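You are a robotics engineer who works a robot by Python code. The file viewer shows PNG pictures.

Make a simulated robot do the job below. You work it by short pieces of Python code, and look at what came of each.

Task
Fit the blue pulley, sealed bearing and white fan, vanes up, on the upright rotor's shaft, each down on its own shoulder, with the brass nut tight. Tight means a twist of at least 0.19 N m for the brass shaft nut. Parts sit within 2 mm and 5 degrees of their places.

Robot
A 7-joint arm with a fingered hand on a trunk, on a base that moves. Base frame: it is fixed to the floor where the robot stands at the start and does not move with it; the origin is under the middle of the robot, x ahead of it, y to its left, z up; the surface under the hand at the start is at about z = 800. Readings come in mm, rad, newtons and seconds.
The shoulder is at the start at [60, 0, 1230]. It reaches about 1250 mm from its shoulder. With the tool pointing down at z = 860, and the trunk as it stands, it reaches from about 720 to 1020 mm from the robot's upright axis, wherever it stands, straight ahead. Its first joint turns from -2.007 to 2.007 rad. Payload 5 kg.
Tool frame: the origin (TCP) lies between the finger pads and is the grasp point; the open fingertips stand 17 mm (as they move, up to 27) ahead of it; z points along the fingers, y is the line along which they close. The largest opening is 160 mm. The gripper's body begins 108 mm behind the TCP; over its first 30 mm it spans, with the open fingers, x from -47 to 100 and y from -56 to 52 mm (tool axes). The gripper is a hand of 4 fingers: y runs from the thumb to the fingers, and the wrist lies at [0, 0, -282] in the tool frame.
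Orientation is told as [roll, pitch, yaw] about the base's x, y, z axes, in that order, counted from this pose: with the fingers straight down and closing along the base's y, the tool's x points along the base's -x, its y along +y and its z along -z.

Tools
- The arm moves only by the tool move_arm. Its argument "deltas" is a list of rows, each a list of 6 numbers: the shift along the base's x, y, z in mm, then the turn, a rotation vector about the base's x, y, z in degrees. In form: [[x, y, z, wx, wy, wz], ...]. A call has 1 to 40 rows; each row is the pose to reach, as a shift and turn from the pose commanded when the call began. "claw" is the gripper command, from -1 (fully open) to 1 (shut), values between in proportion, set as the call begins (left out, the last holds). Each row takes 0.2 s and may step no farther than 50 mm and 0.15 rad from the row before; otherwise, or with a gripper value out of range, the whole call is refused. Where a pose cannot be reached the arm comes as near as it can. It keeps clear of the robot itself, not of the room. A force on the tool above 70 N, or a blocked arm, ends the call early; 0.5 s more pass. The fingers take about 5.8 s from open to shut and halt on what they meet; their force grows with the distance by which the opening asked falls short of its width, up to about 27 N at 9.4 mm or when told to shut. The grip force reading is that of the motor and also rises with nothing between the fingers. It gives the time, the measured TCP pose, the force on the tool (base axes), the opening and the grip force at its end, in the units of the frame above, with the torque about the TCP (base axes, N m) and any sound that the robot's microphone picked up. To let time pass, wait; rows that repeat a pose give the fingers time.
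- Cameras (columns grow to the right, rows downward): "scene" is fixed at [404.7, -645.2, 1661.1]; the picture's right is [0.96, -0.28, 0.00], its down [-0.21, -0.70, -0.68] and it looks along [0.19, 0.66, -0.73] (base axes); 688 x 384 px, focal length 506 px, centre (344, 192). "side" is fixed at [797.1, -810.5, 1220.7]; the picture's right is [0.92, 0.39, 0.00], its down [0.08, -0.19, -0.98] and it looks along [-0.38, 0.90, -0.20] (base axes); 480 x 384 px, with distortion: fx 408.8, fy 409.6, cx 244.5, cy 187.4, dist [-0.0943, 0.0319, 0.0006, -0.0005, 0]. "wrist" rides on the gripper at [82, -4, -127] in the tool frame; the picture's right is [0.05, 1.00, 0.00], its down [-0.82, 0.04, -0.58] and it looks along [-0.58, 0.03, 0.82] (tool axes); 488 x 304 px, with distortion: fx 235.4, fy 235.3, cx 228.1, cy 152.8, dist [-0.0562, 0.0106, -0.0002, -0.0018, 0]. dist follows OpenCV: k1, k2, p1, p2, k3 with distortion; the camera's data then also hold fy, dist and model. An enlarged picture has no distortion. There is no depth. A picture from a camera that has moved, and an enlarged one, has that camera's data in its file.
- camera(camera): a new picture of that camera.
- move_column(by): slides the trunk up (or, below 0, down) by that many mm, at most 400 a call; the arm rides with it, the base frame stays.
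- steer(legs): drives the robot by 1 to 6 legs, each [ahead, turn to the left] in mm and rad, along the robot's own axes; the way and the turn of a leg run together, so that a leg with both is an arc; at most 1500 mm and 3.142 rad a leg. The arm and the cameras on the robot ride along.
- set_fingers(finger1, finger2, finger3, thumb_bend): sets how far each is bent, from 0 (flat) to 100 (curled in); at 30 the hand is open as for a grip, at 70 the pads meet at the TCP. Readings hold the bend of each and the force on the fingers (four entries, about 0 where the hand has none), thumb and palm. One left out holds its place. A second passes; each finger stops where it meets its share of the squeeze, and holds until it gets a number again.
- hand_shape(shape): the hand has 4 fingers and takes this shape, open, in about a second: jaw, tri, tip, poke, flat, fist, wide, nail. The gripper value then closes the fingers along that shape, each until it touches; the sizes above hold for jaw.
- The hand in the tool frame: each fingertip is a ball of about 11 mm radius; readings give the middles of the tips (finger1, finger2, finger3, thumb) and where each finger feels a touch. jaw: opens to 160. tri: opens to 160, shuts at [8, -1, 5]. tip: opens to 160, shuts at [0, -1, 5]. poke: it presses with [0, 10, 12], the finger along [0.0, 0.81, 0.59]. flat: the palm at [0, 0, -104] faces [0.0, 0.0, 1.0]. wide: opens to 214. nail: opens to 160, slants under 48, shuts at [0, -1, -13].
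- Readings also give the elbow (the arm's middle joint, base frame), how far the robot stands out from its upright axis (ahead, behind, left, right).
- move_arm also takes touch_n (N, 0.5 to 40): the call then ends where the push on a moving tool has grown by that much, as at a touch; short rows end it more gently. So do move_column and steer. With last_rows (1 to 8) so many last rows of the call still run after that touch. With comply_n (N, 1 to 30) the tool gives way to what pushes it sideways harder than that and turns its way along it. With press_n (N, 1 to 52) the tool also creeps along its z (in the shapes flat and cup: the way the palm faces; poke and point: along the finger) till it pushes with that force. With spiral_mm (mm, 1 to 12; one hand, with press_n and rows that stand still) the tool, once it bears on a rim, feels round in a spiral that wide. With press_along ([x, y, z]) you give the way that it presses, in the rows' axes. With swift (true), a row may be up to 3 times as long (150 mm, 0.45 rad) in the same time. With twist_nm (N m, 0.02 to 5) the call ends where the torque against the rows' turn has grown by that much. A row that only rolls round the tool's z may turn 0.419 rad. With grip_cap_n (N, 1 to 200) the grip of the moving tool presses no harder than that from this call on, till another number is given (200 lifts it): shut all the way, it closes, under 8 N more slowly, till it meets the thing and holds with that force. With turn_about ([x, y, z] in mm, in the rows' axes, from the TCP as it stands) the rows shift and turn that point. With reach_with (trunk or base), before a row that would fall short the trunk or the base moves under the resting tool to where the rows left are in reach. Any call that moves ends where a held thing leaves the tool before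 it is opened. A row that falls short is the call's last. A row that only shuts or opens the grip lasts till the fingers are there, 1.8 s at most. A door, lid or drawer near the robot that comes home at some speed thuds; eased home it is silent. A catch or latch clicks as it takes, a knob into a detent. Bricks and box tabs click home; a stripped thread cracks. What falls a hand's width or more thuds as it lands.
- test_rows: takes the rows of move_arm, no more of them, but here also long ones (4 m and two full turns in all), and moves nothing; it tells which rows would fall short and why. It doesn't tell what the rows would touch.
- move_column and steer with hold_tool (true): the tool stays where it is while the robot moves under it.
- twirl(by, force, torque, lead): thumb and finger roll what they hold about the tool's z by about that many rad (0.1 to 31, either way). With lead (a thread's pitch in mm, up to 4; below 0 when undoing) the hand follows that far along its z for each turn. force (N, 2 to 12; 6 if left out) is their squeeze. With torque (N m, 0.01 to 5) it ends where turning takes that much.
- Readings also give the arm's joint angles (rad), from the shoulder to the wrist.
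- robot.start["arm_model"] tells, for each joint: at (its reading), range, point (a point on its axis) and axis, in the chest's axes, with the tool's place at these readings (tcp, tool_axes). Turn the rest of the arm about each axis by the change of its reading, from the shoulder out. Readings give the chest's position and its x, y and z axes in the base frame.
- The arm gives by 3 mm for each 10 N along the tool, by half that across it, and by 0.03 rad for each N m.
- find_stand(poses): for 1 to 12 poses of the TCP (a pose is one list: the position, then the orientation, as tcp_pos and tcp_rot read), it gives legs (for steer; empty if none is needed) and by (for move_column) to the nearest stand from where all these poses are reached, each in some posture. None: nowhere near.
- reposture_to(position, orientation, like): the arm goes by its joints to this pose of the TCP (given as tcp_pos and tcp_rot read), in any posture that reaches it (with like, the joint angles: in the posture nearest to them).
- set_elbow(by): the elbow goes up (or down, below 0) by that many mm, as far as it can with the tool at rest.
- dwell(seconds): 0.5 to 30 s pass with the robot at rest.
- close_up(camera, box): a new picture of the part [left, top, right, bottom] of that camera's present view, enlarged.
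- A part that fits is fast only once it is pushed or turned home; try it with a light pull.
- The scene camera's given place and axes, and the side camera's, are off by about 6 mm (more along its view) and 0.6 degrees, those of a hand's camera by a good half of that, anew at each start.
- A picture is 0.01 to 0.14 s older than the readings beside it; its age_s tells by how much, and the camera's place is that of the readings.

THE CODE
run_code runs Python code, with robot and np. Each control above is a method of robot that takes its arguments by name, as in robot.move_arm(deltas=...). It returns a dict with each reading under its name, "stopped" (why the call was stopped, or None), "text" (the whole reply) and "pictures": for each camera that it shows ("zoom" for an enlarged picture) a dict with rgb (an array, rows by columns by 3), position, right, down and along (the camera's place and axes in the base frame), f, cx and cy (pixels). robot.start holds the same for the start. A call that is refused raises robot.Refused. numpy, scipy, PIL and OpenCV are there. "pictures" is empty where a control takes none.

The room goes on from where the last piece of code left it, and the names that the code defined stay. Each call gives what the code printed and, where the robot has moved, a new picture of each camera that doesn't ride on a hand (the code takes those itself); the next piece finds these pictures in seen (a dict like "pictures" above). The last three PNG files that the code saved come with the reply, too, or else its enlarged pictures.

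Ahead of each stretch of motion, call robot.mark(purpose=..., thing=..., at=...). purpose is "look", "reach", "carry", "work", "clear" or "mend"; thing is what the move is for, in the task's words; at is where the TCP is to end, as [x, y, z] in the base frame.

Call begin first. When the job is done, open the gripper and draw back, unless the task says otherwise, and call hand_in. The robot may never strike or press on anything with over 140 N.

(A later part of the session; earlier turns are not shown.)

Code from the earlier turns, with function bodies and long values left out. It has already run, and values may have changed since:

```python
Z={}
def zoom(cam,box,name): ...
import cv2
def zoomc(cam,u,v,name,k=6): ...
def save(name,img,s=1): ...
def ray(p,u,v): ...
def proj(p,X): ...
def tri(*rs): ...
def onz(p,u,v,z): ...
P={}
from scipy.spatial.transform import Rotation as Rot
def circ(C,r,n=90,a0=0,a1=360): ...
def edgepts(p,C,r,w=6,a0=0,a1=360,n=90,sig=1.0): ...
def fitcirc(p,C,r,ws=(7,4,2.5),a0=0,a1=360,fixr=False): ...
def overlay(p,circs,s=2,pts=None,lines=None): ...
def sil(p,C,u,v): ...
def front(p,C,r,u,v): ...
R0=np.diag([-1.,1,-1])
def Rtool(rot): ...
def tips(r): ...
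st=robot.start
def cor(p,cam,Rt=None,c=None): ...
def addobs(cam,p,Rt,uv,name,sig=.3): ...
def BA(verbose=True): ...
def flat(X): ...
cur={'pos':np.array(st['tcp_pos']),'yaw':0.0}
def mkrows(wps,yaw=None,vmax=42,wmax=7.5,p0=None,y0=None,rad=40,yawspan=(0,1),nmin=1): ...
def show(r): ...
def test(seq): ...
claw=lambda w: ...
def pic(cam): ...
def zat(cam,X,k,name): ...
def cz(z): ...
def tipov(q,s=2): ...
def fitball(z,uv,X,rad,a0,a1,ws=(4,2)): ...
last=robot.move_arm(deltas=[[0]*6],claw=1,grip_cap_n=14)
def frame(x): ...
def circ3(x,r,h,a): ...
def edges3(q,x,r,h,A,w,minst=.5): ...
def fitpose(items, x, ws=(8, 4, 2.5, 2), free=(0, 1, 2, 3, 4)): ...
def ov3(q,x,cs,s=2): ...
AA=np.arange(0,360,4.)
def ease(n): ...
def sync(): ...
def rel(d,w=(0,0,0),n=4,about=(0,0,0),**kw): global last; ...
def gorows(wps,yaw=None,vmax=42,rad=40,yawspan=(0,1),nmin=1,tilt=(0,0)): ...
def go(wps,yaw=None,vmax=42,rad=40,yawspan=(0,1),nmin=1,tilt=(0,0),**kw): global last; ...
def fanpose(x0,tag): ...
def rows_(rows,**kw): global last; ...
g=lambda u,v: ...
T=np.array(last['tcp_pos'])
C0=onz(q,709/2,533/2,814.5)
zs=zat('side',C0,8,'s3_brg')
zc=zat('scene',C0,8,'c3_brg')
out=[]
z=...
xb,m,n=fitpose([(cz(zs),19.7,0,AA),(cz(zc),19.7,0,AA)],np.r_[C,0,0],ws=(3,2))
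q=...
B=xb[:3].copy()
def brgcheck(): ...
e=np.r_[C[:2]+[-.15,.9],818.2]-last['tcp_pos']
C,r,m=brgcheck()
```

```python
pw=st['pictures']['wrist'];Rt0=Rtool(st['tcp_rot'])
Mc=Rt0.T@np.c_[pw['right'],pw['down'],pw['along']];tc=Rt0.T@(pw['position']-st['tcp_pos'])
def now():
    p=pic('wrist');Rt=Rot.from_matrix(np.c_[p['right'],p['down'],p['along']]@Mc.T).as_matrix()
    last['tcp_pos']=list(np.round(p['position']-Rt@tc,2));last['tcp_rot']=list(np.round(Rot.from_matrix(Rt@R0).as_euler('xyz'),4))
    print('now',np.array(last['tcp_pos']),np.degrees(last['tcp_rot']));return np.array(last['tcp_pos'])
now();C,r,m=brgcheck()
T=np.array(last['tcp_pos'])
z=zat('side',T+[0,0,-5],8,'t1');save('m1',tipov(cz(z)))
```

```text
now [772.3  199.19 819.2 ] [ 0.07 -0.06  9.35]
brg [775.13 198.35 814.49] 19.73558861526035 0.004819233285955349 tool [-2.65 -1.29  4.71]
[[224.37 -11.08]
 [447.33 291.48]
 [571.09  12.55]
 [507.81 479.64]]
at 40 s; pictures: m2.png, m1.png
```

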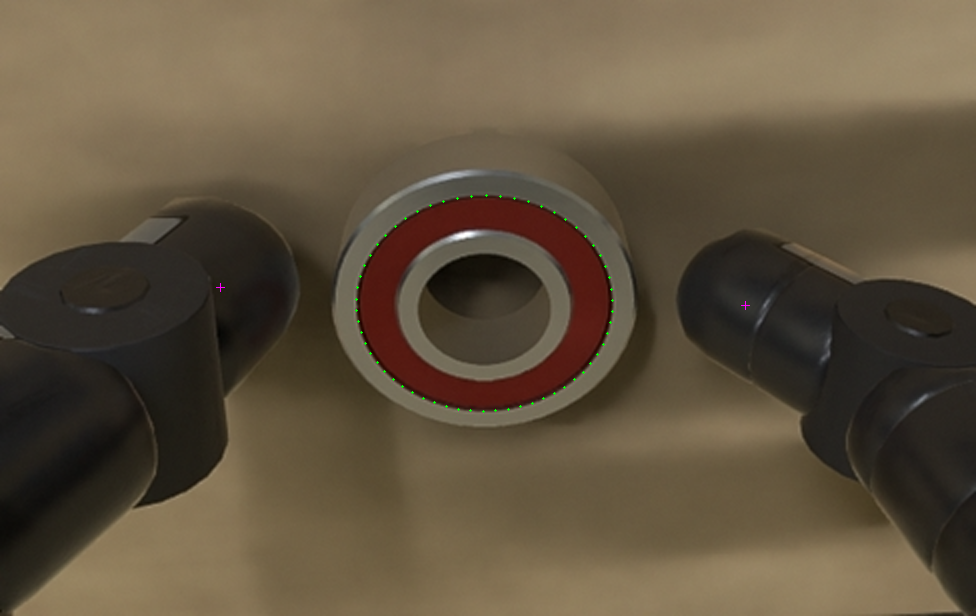

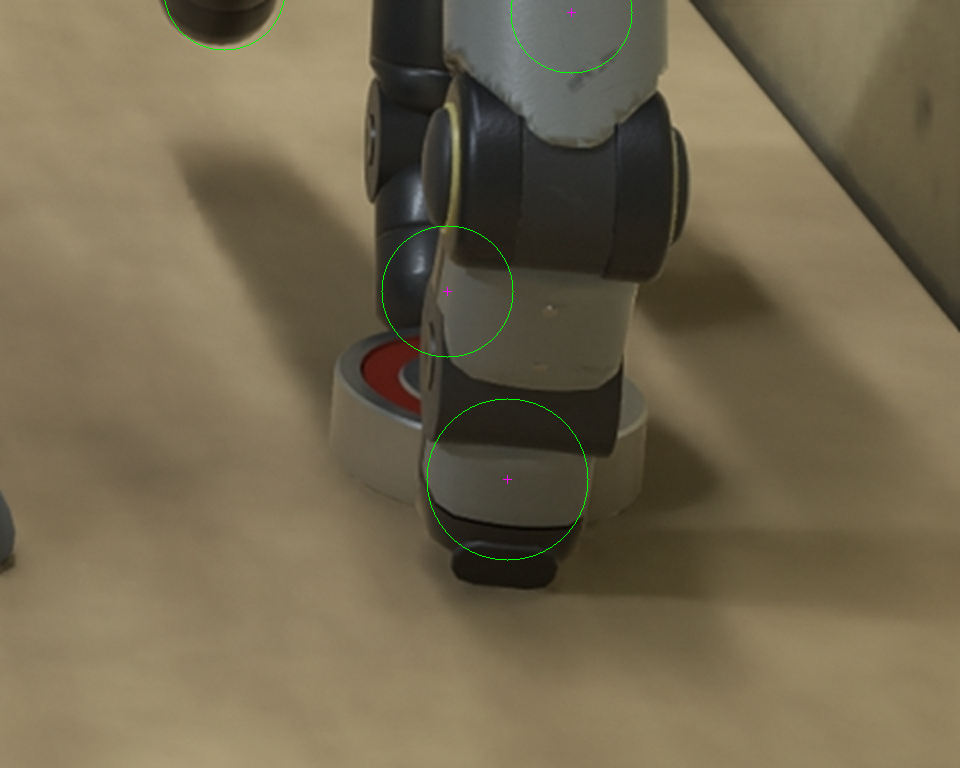

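```python
robot.mark(purpose='reach',thing='sealed bearing',at=[774.9,199.2,817.4])
a=np.radians(9.3)
rel([2.5,.1,-1.7],2.1*np.array([np.cos(a),np.sin(a),0]),n=2)
now();C,r,m=brgcheck()
assert abs((Rtool(last['tcp_rot']).T@(C-last['tcp_pos']))[0])<1.5
rows_([[0]*6],claw=1,grip_cap_n=14)
now();C,r,m=brgcheck()
```

```text
{'stopped': None, 't': 40.5, 'tcp_pos': [773.2, 198.8, 819.3], 'tcp_rot': [0.029, 0.003, 0.16], 'ft_force': [-2.0, -0.6, 5.2], 'ft_torque': [-0.25, -0.06, -0.11], 'width': 58.0, 'grasp_force': 0.0, 'finger forces': [0.0, 0.1, 0.0, 0.1, 5.3, 0.0], 'fingertips': [[29.7, 124.8, -14.5], [-0.1, 38.9, 5.6], [-29.1, 125.5, -14.6], [-0.1, -41.2, 3.5]], 'joint angles': [-0.049, 1.042, 0.316, 1.531, -0.417, 0.637, -1.176]}
now [773.23 199.28 819.42] [1.67 0.21 9.13]
brg [774.28 198.64 814.49] 19.699306569353205 0.003091437057525681 tool [-0.95 -0.94  4.9 ]
{'stopped': None, 't': 42.6, 'tcp_pos': [775.0, 198.0, 819.0], 'tcp_rot': [0.027, 0.006, 0.165], 'ft_force': [0.2, -1.4, 4.8], 'ft_torque': [-0.28, -0.06, 0.0], 'width': 41.4, 'grasp_force': 14.1, 'finger forces': [0.1, 11.6, 0.1, 0.0, 17.5, 0.0], 'fingertips': [[30.1, 112.4, -4.8], [0.6, 29.3, 5.8], [-29.6, 112.6, -4.5], [0.4, -34.6, 4.2]], 'joint angles': [-0.047, 1.042, 0.316, 1.529, -0.419, 0.637, -1.178]}
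['mean force: [-0.08, -1.95, 5.49]', 'touch: [-, [-1.4, 21.8, 6.3], -, [0.3, -28.6, 8.5]]']
now [774.42 197.33 819.3 ] [1.58 0.21 9.25]
brg [774.73 195.6  814.49] 19.667508364713658 0.010454032839781746 tool [-0.05 -1.89  4.76]
at 43 s; pictures: scene, side, m2.png
```

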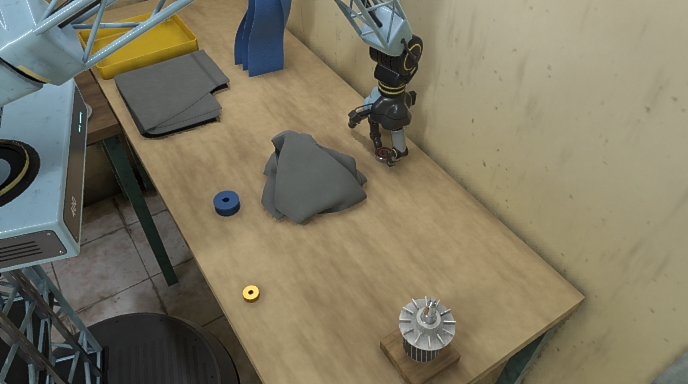

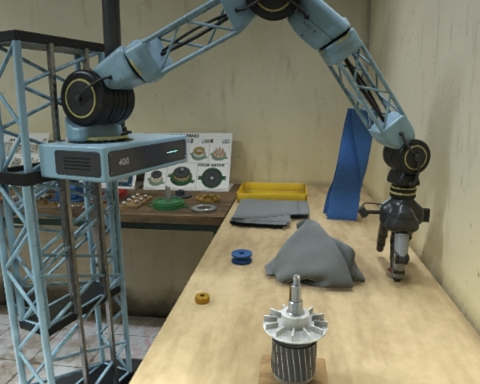

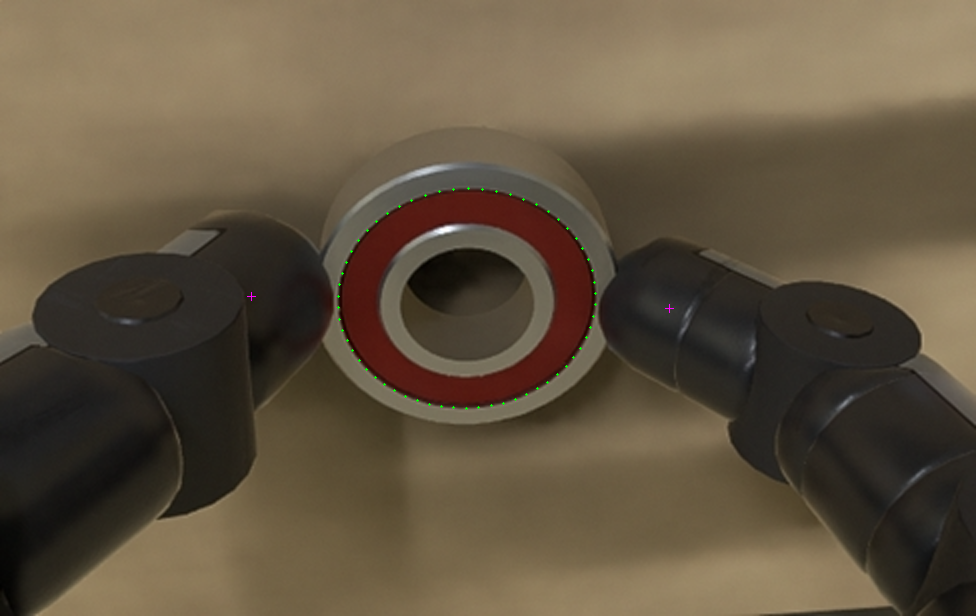

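```python
robot.mark(purpose='carry',thing='sealed bearing',at=[659,-302,956])
rel([-3,-6,28],n=6)
LOC=np.array([-.05,-1.9,4.8])
def brgpose(tag,cams=('wrist','side','scene'),x0=None,use=None):
    now();x0=np.r_[np.array(last['tcp_pos'])+Rtool(last['tcp_rot'])@LOC,0,0] if x0 is None else np.array(x0,float)
    Q={c:cz(zat(c,x0[:3]+[0,0,-8],{'wrist':2.4,'side':6,'scene':7}[c],tag+c[:2])) for c in cams}
    qq=[Q[c] for c in (use or cams)]
    x,m,n=fitpose([(q,19.7,0,AA) for q in qq],x0,ws=(8,5,3),free=(0,1,2))
    x,m,n=fitpose([(q,19.7,0,AA) for q in qq],x,ws=(5,3,2))
    print('brg',x,m,n,'tool',Rtool(last['tcp_rot']).T@(x[:3]-last['tcp_pos']),'to shaft top',x[:3]-P['sh'])
    for i,q in enumerate(Q.values()):
        img=ov3(q,x,[(19.7,0),(23.5,-13.3)])
        for a in proj(q,circ(P['sh'],3.96,30))*2-.5: cv2.circle(img,(int(round(a[0])),int(round(a[1]))),1,(255,0,0),-1)
        save('m%d'%(i+1),img)
    return x
xb=brgpose('k',use=('wrist','scene'))
```

```text
{'stopped': None, 't': 44.2, 'tcp_pos': [772.0, 191.9, 845.1], 'tcp_rot': [0.037, 0.004, 0.16], 'ft_force': [0.3, 0.6, -1.6], 'ft_torque': [-0.01, 0.01, -0.01], 'width': 40.8, 'grasp_force': 13.5, 'finger forces': [0.0, 12.7, 0.0, 0.0, 12.8, 0.0], 'fingertips': [[30.4, 93.8, 3.9], [0.1, 30.6, 5.5], [-29.5, 94.9, 3.8], [0.4, -34.6, 4.2]], 'joint angles': [-0.024, 0.998, 0.333, 1.559, -0.407, 0.653, -1.19]}
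now [770.87 193.31 845.09] [2.1 0.2 9.2]
brg [771.26 192.2  839.99   0.08   0.09] 0.17882727741622859 162 tool [-0.23 -1.35  5.06] to shaft top [ 114.01  494.37 -149.17]
at 44 s; pictures: scene, side, m1.png, m2.png, m3.png
```

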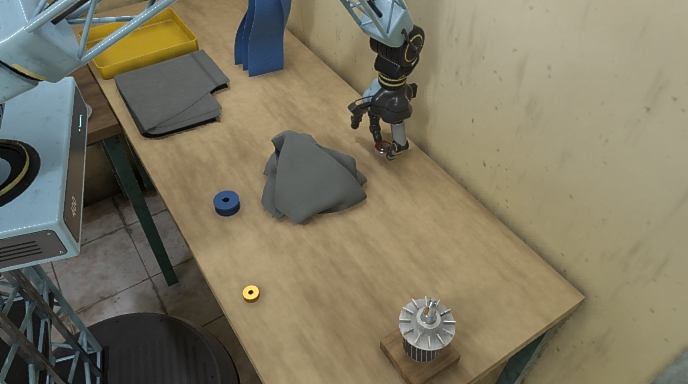

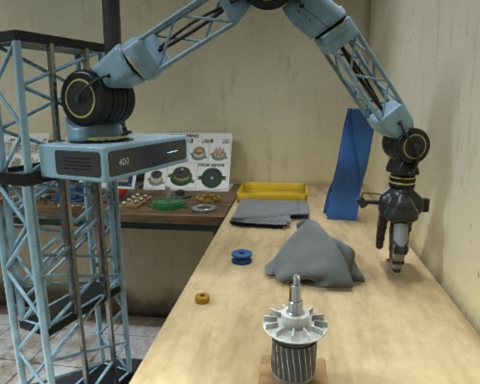

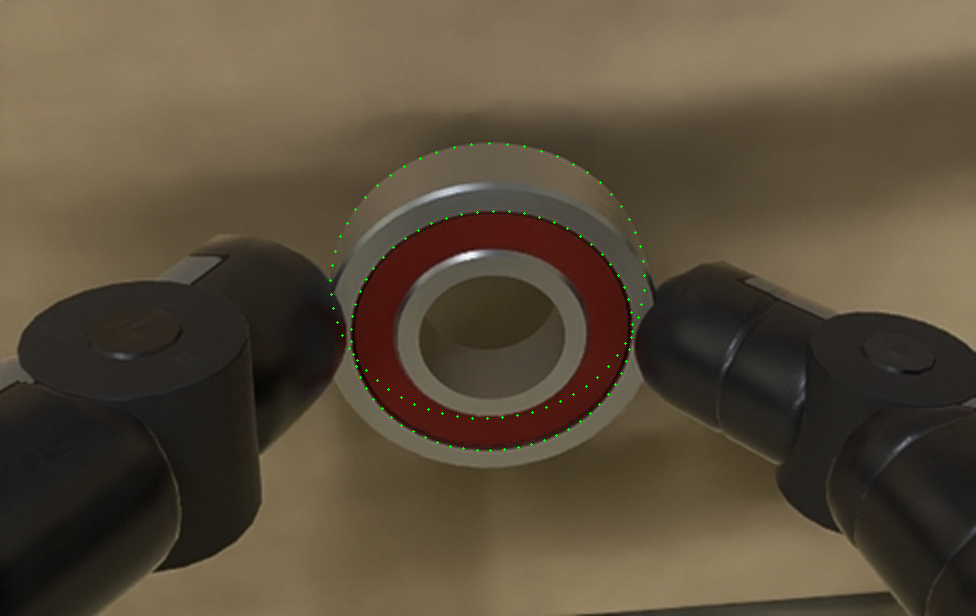

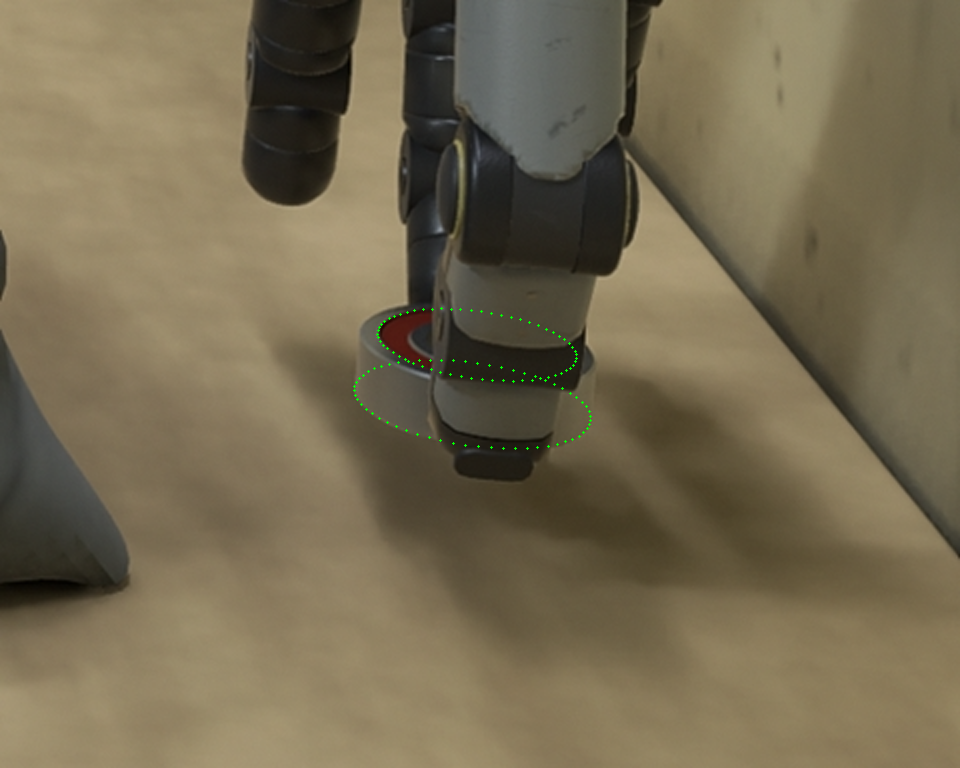

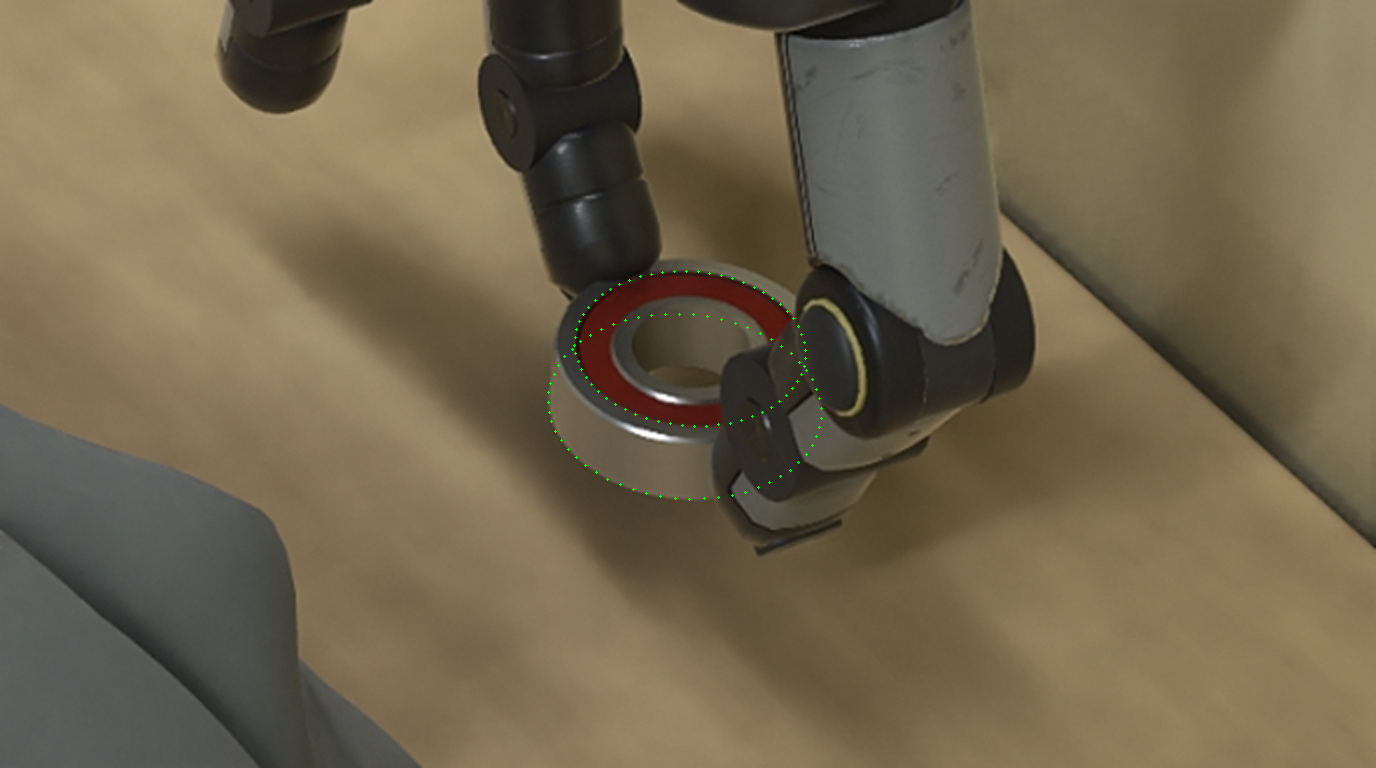

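```python
def gorows(wps,yaw=None,vmax=42,rad=40,yawspan=(0,1),nmin=1,tilt=(0,0)):
    e0=cur['R'].as_euler('xyz',degrees=True);cur['yaw']=e0[2]+360*round((cur['yaw']-e0[2])/360)
    yaw=cur['yaw'] if yaw is None else yaw
    rows=np.array(mkrows(wps,yaw,vmax,rad=rad,yawspan=yawspan,nmin=nmin))
    t1=e0[:2] if tilt is None else np.array(tilt,float)
    for r_,u in zip(rows,ease(len(rows))):
        Rk=Rot.from_euler('xyz',[*(e0[:2]*(1-u)+t1*u),cur['yaw']+r_[5]],degrees=True)
        r_[3:]=np.degrees((Rk*cur['R'].inv()).as_rotvec())
    return rows.tolist(),Rk,yaw
sync();LOC=np.array([-.23,-1.35,5.06])
go([[742,70,935],[680,-200,1040],[658.3,-301.8,1019]],yaw=-94,vmax=34,rad=70,yawspan=(.12,.97),tilt=None)
xb=brgpose('l')
```

```text
{'stopped': None, 't': 48.5, 'tcp_pos': [658.8, -303.8, 1018.6], 'tcp_rot': [0.033, 0.002, -1.638], 'ft_force': [0.7, 0.7, -1.4], 'ft_torque': [0.01, 0.0, -0.02], 'width': 40.8, 'grasp_force': 14.0, 'finger forces': [0.1, 12.7, 0.0, 0.1, 12.8, 0.1], 'fingertips': [[30.4, 93.8, 3.9], [0.1, 30.6, 5.5], [-29.5, 94.9, 3.8], [0.4, -34.6, 4.2]], 'joint angles': [0.445, 0.614, -0.04, 1.794, 0.061, 0.705, -0.454]}
now [ 659.05 -304.42 1018.64] [  1.97   0.22 -93.93]
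brg [ 658.25 -304.11 1013.82    0.79    0.74] 0.45354479306157547 254 tool [ 0.23 -0.99  4.79] to shaft top [ 0.99 -1.93 24.66]
at 48 s; pictures: scene, side, m1.png, m2.png, m3.png
```

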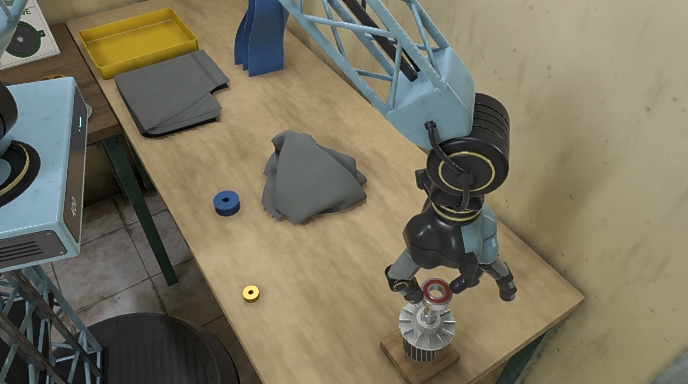

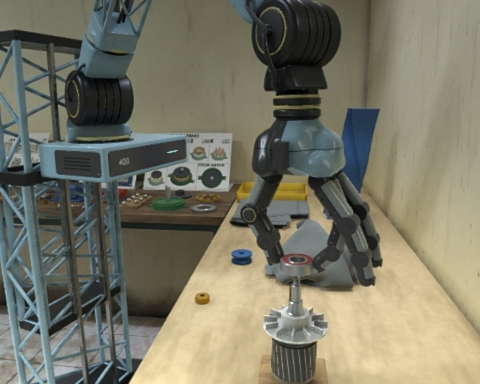

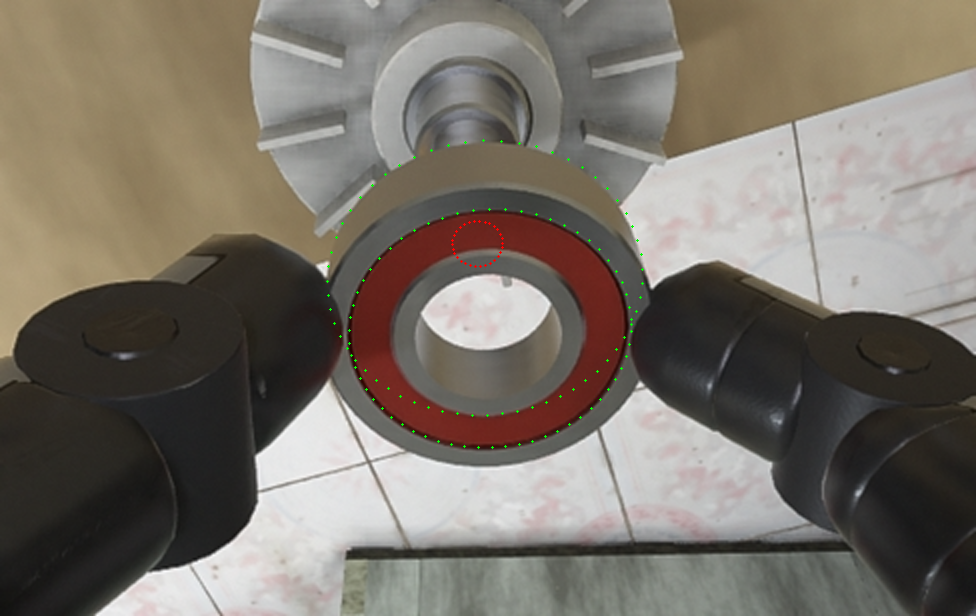

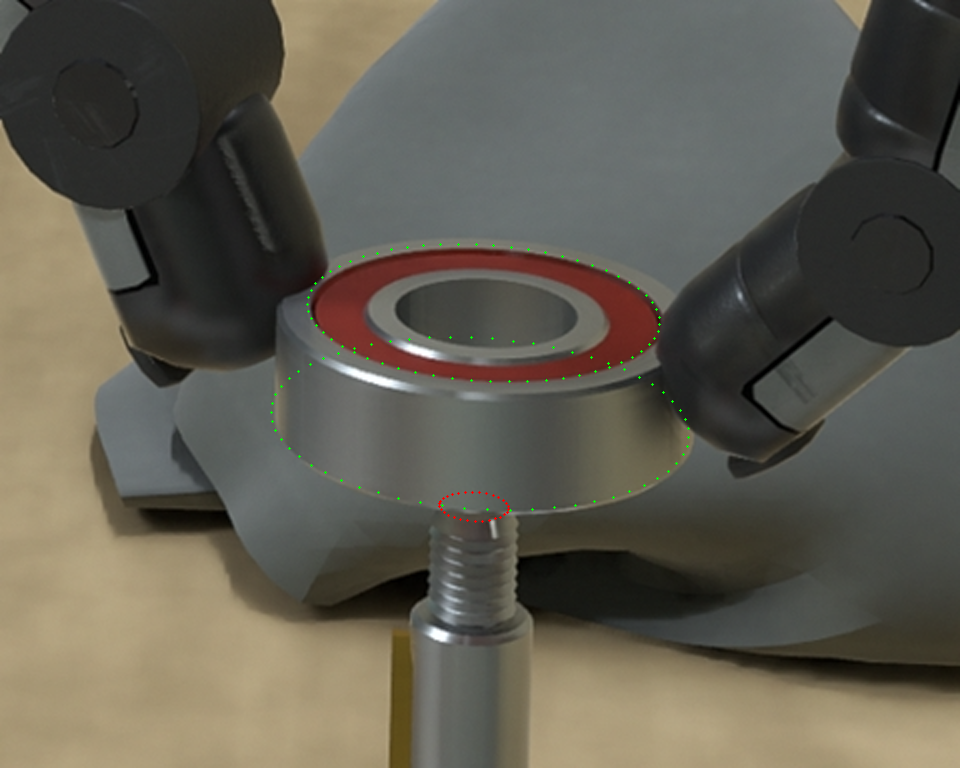

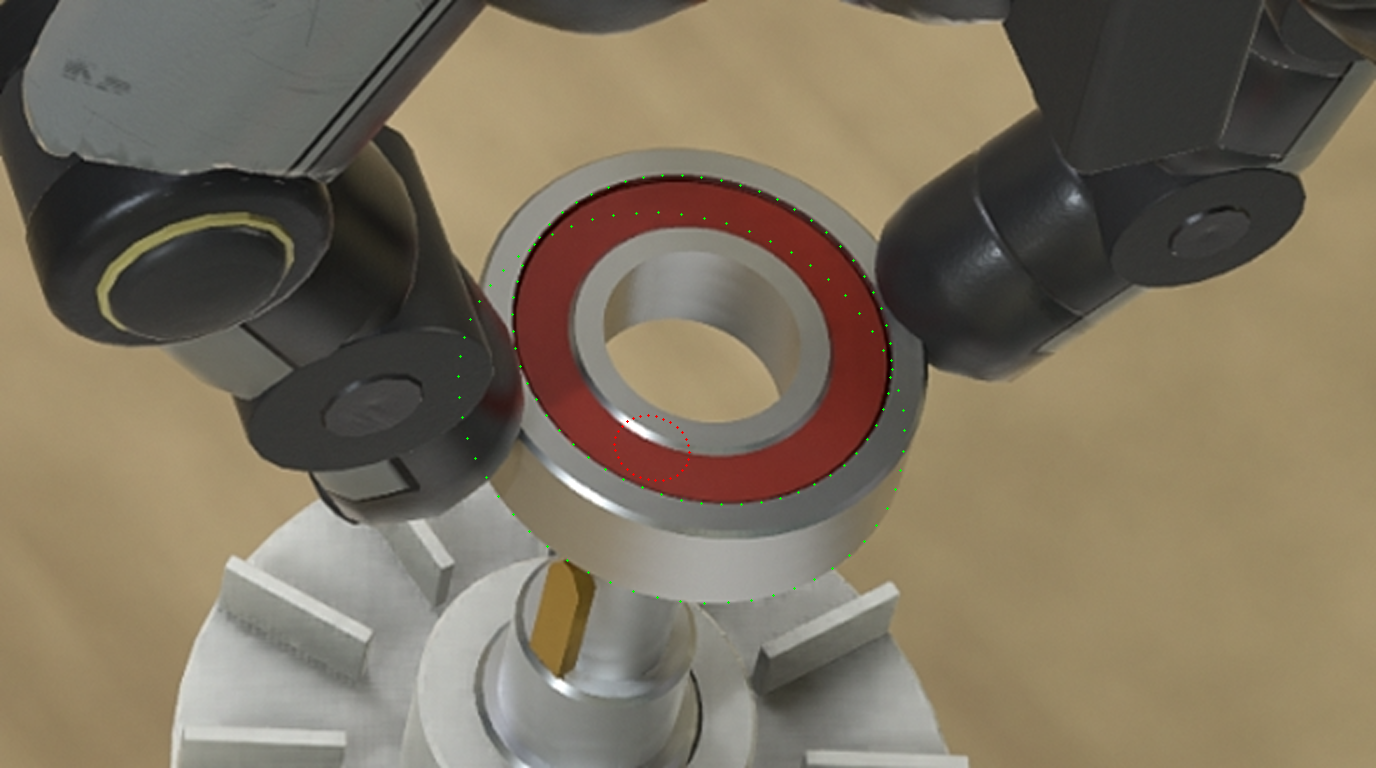

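```python
q=cz(Z['w2_brg']);print('bore',fitcirc(q,np.array([729.27,259.01,814.59]),10.2,ws=(3,2))[:3])
BR=[(19.72,0),(10.25,0)]
def brgfit(tag,x):
    for cams in(('si','sc'),('wr','sc'),('si','sc','wr')):
        qq=[cz(Z[tag+c]) for c in cams]
        xx,m,n=fitpose([(q,r,h,AA) for q in qq for r,h in BR],x,ws=(3,2,1.5));print(cams,xx[:3]-P['sh'],xx[3:],round(m,2))
brgfit('l',xb)
rel([-1.6,1.8,-23],[-.4,-.5,0],n=5,about=[-.8,0,-5])
xb=brgpose('n');brgfit('n',xb)
```

```text
bore (array([729.35, 259.03, 814.59]), np.float64(10.196586140550966), np.float64(0.0040419594411886806))
('si', 'sc') [ 1.24 -1.63 24.29] [ 0.27 -0.01] 0.11
('wr', 'sc') [ 0.88 -2.02 25.02] [0.54 0.27] 0.29
('si', 'sc', 'wr') [ 1.24 -1.65 24.3 ] [ 0.26 -0.01] 0.11
{'stopped': None, 't': 49.8, 'tcp_pos': [657.2, -301.4, 995.9], 'tcp_rot': [0.043, 0.0, -1.639], 'ft_force': [0.0, -0.4, -1.2], 'ft_torque': [-0.02, -0.01, -0.03], 'width': 40.8, 'grasp_force': 13.6, 'finger forces': [0.1, 12.8, 0.0, 0.0, 12.9, 0.0], 'fingertips': [[30.4, 93.8, 3.9], [0.1, 30.6, 5.5], [-29.5, 94.9, 3.8], [-0.5, -33.3, 4.5]], 'joint angles': [0.447, 0.637, -0.037, 1.817, 0.063, 0.651, -0.457]}
now [ 656.12 -301.68  995.5 ] [  2.35   0.09 -93.91]
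brg [ 655.74 -301.4   991.37    0.08   -0.46] 0.167010477608477 227 tool [ 0.24 -0.57  4.11] to shaft top [-1.52  0.77  2.22]
('si', 'sc') [-1.49  0.8   2.21] [-0.01 -0.46] 0.1
('wr', 'sc') [-1.51  0.79  2.21] [ 0.24 -0.36] 0.12
('si', 'sc', 'wr') [-1.49  0.81  2.2 ] [-0.   -0.45] 0.12
at 50 s; pictures: scene, side, m1.png, m2.png, m3.png
```

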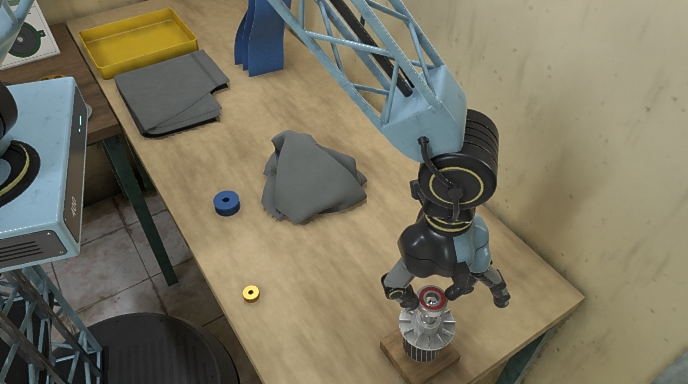

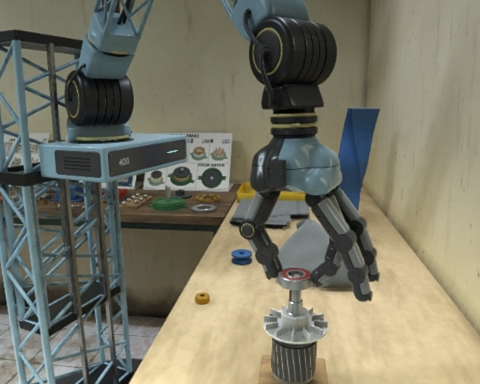

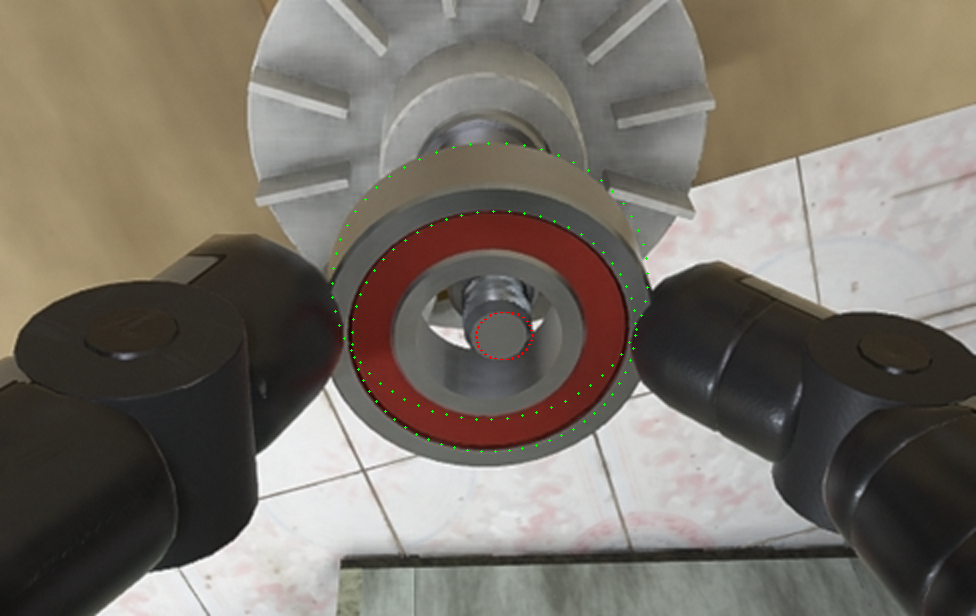

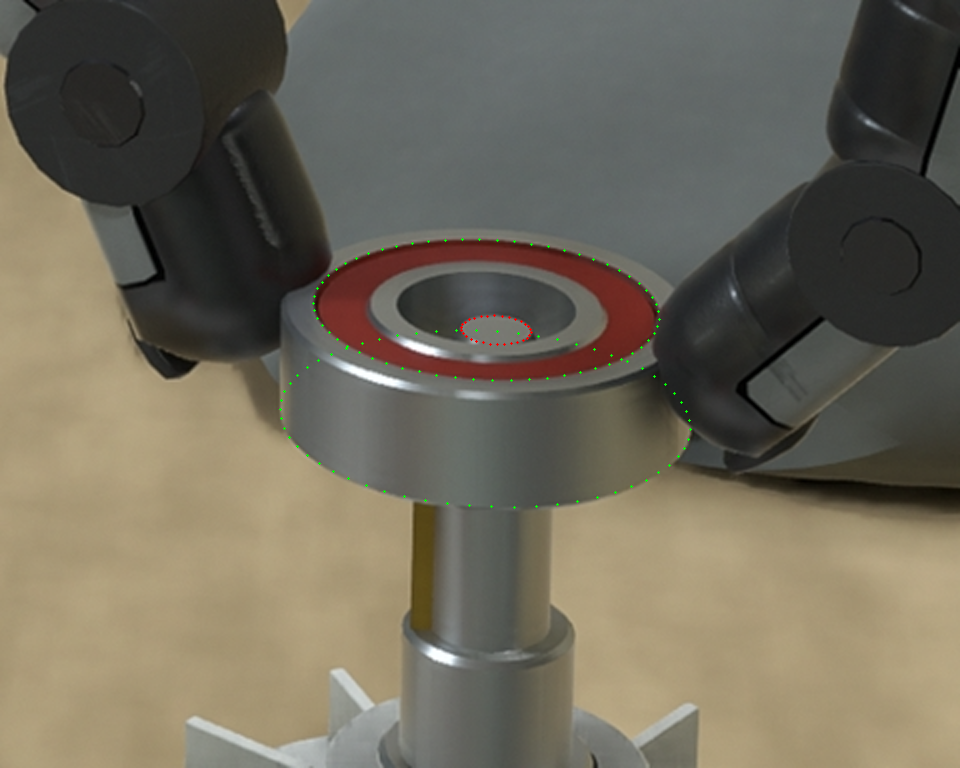

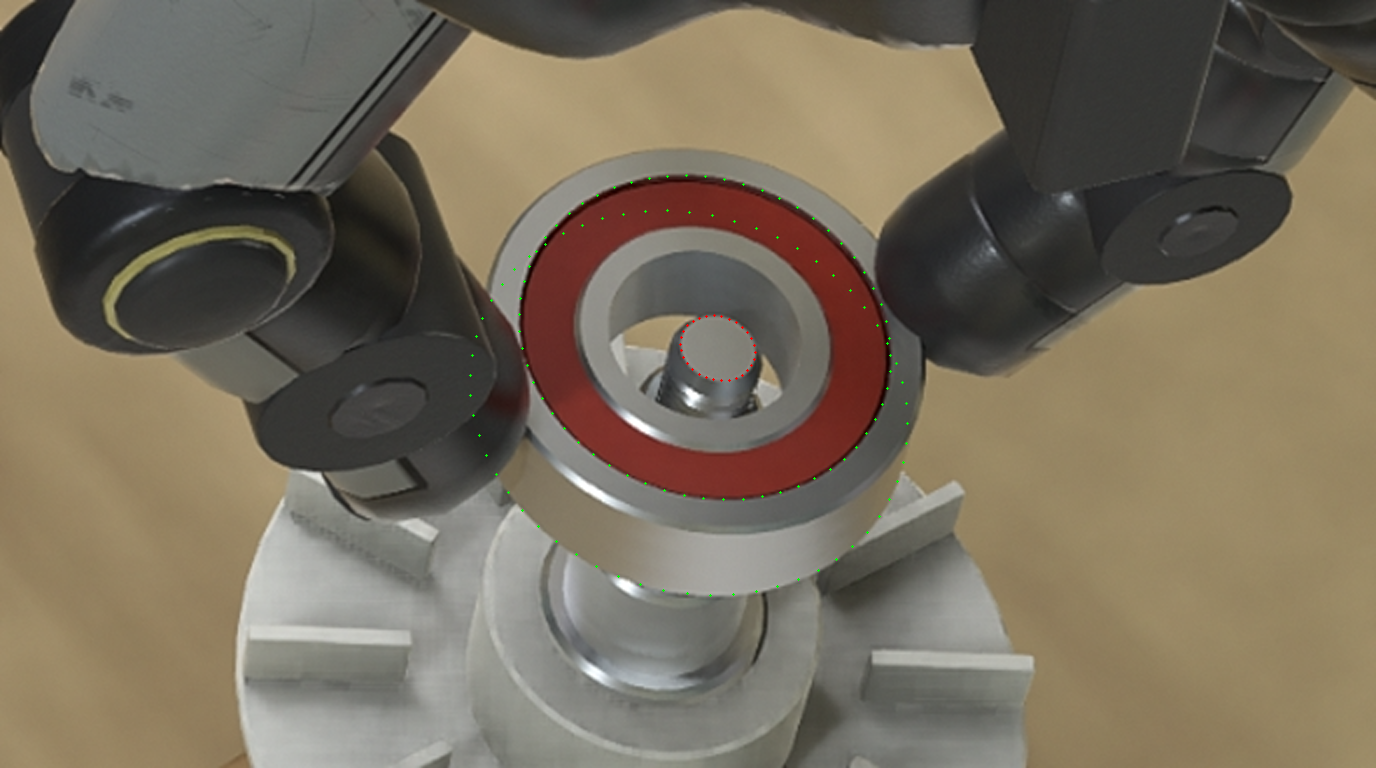

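```python
LOC=np.array([.2,-.7,4.3])
rel([.9,-.5,-22],[0,.2,0],n=6,about=[-.8,0,-5],touch_n=3)
xb=brgpose('o');brgfit('o',xb)
```

```text
{'stopped': None, 't': 51.4, 'tcp_pos': [659.5, -301.1, 974.0], 'tcp_rot': [0.043, 0.0, -1.639], 'ft_force': [0.4, -0.7, -1.5], 'ft_torque': [-0.01, 0.0, -0.01], 'width': 40.8, 'grasp_force': 14.1, 'finger forces': [0.0, 12.8, 0.1, 0.0, 12.8, 0.0], 'fingertips': [[30.4, 93.8, 3.9], [0.1, 30.6, 5.5], [-29.5, 94.9, 3.8], [-0.5, -33.3, 4.5]], 'joint angles': [0.447, 0.67, -0.033, 1.817, 0.065, 0.62, -0.457]}
now [ 657.65 -301.37  974.05] [  2.28   0.04 -93.9 ]
brg [ 657.51 -301.35  969.63    0.13   -0.43] 0.19576826355086596 218 tool [ 0.01 -0.31  4.41] to shaft top [  0.26   0.83 -19.53]
('si', 'sc') [  0.29   0.87 -19.54] [ 0.05 -0.42] 0.11
('wr', 'sc') [  0.18   0.72 -19.23] [ 0.27 -0.32] 0.13
('si', 'sc', 'wr') [  0.28   0.86 -19.54] [ 0.04 -0.41] 0.11
at 51 s; pictures: scene, side, m1.png, m2.png, m3.png
```

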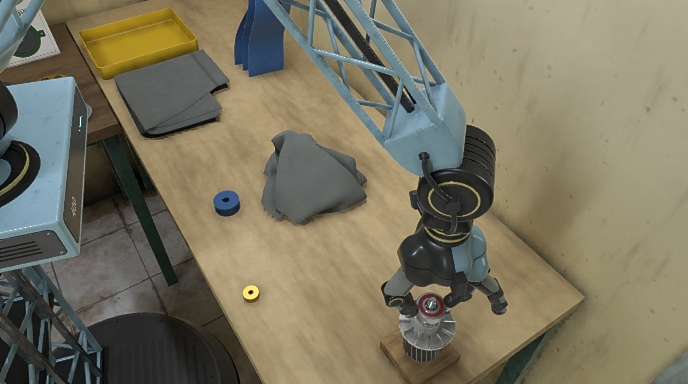

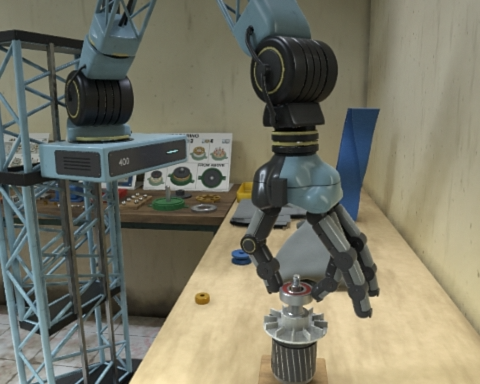

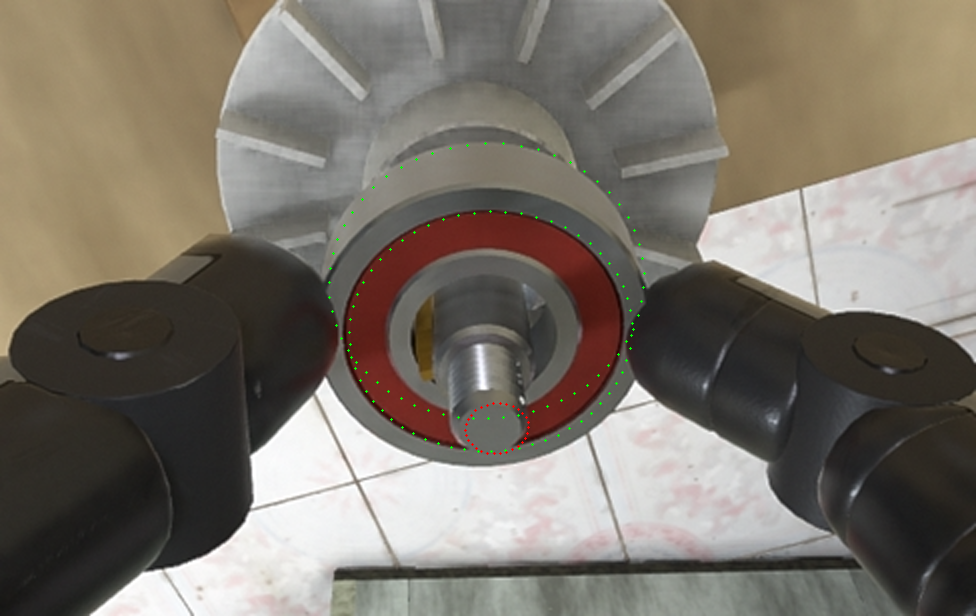

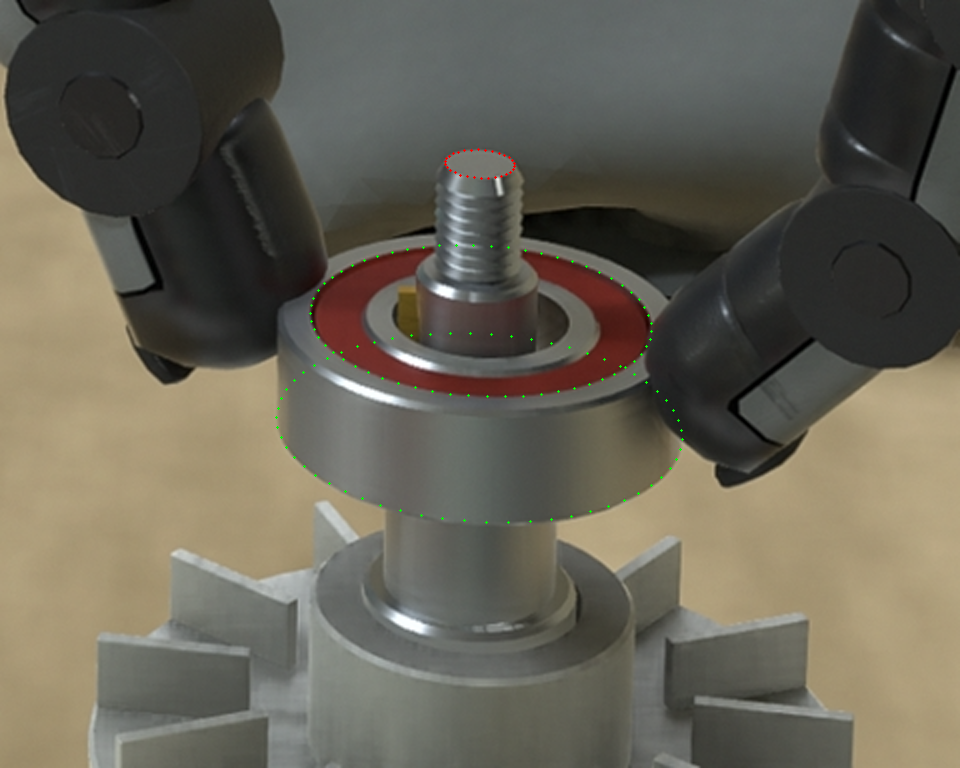

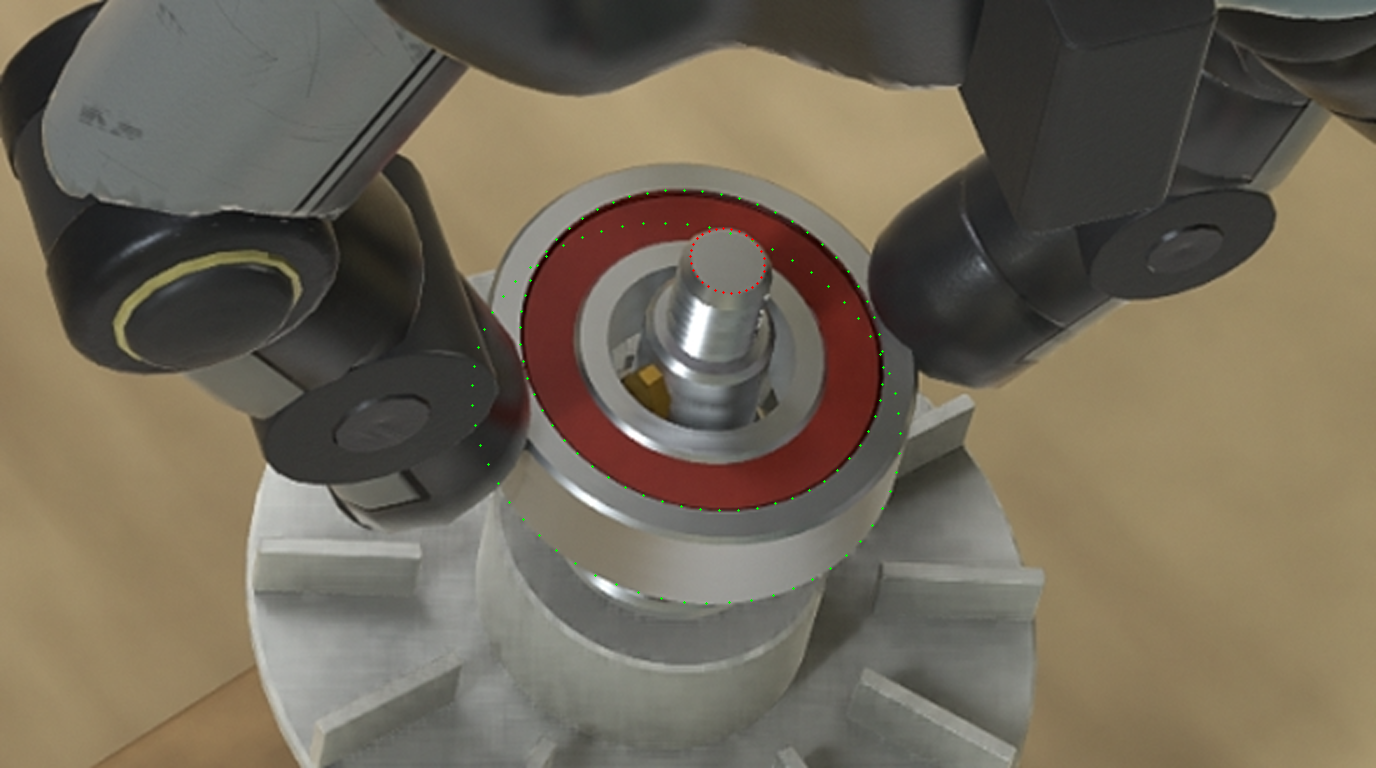

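```python
rows_([[-.3,-.65,-.5,0,0,0],[-.4,-.85,-1.3,0,0,0]]+[[-.4,-.85,-d,0,0,0] for d in (2.3,3.5,5,7,9.5,12,14,16,17.5,18.7,19.8,20.8,21.8)],touch_n=6)
xb=brgpose('p');brgfit('p',xb)
```

```text
{'stopped': "stopped in row 15: the force on the tool changed by as much as was asked; the commanded pose now lies on the row's line, as far along as the tool got", 't': 55.2, 'tcp_pos': [659.1, -302.1, 955.7], 'tcp_rot': [0.041, 0.001, -1.638], 'ft_force': [-0.2, -0.2, 2.0], 'ft_torque': [-0.01, 0.04, 0.04], 'width': 40.2, 'grasp_force': 13.7, 'finger forces': [0.1, 13.5, 0.1, 0.0, 13.8, 0.0], 'fingertips': [[30.4, 93.8, 3.9], [0.1, 30.6, 5.5], [-29.5, 94.9, 3.8], [-0.5, -33.3, 4.5]], 'joint angles': [0.45, 0.7, -0.031, 1.815, 0.066, 0.592, -0.461]}
['touch: [-, [-1.2, 21.7, 5.5], -, [2.2, -23.8, 4.1]]', "stopped in row 15: the force on the tool changed by as much as was asked; the commanded pose now lies on the row's line, as far along as the tool got"]
now [ 658.07 -303.22  956.09] [  2.35   0.02 -93.86]
brg [ 657.07 -302.96  951.4     1.03    0.83] 0.37610461984194976 228 tool [ 0.19 -1.21  4.64] to shaft top [ -0.19  -0.78 -37.76]
('si', 'sc') [  0.17  -0.25 -38.44] [-0.06 -0.38] 0.11
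('wr', 'sc') [ -0.23  -0.77 -37.37] [ 0.01 -0.23] 0.12
('si', 'sc', 'wr') [ -0.18  -0.81 -37.7 ] [1.14 0.86] 0.4
at 55 s; pictures: scene, side, m1.png, m2.png, m3.png
```

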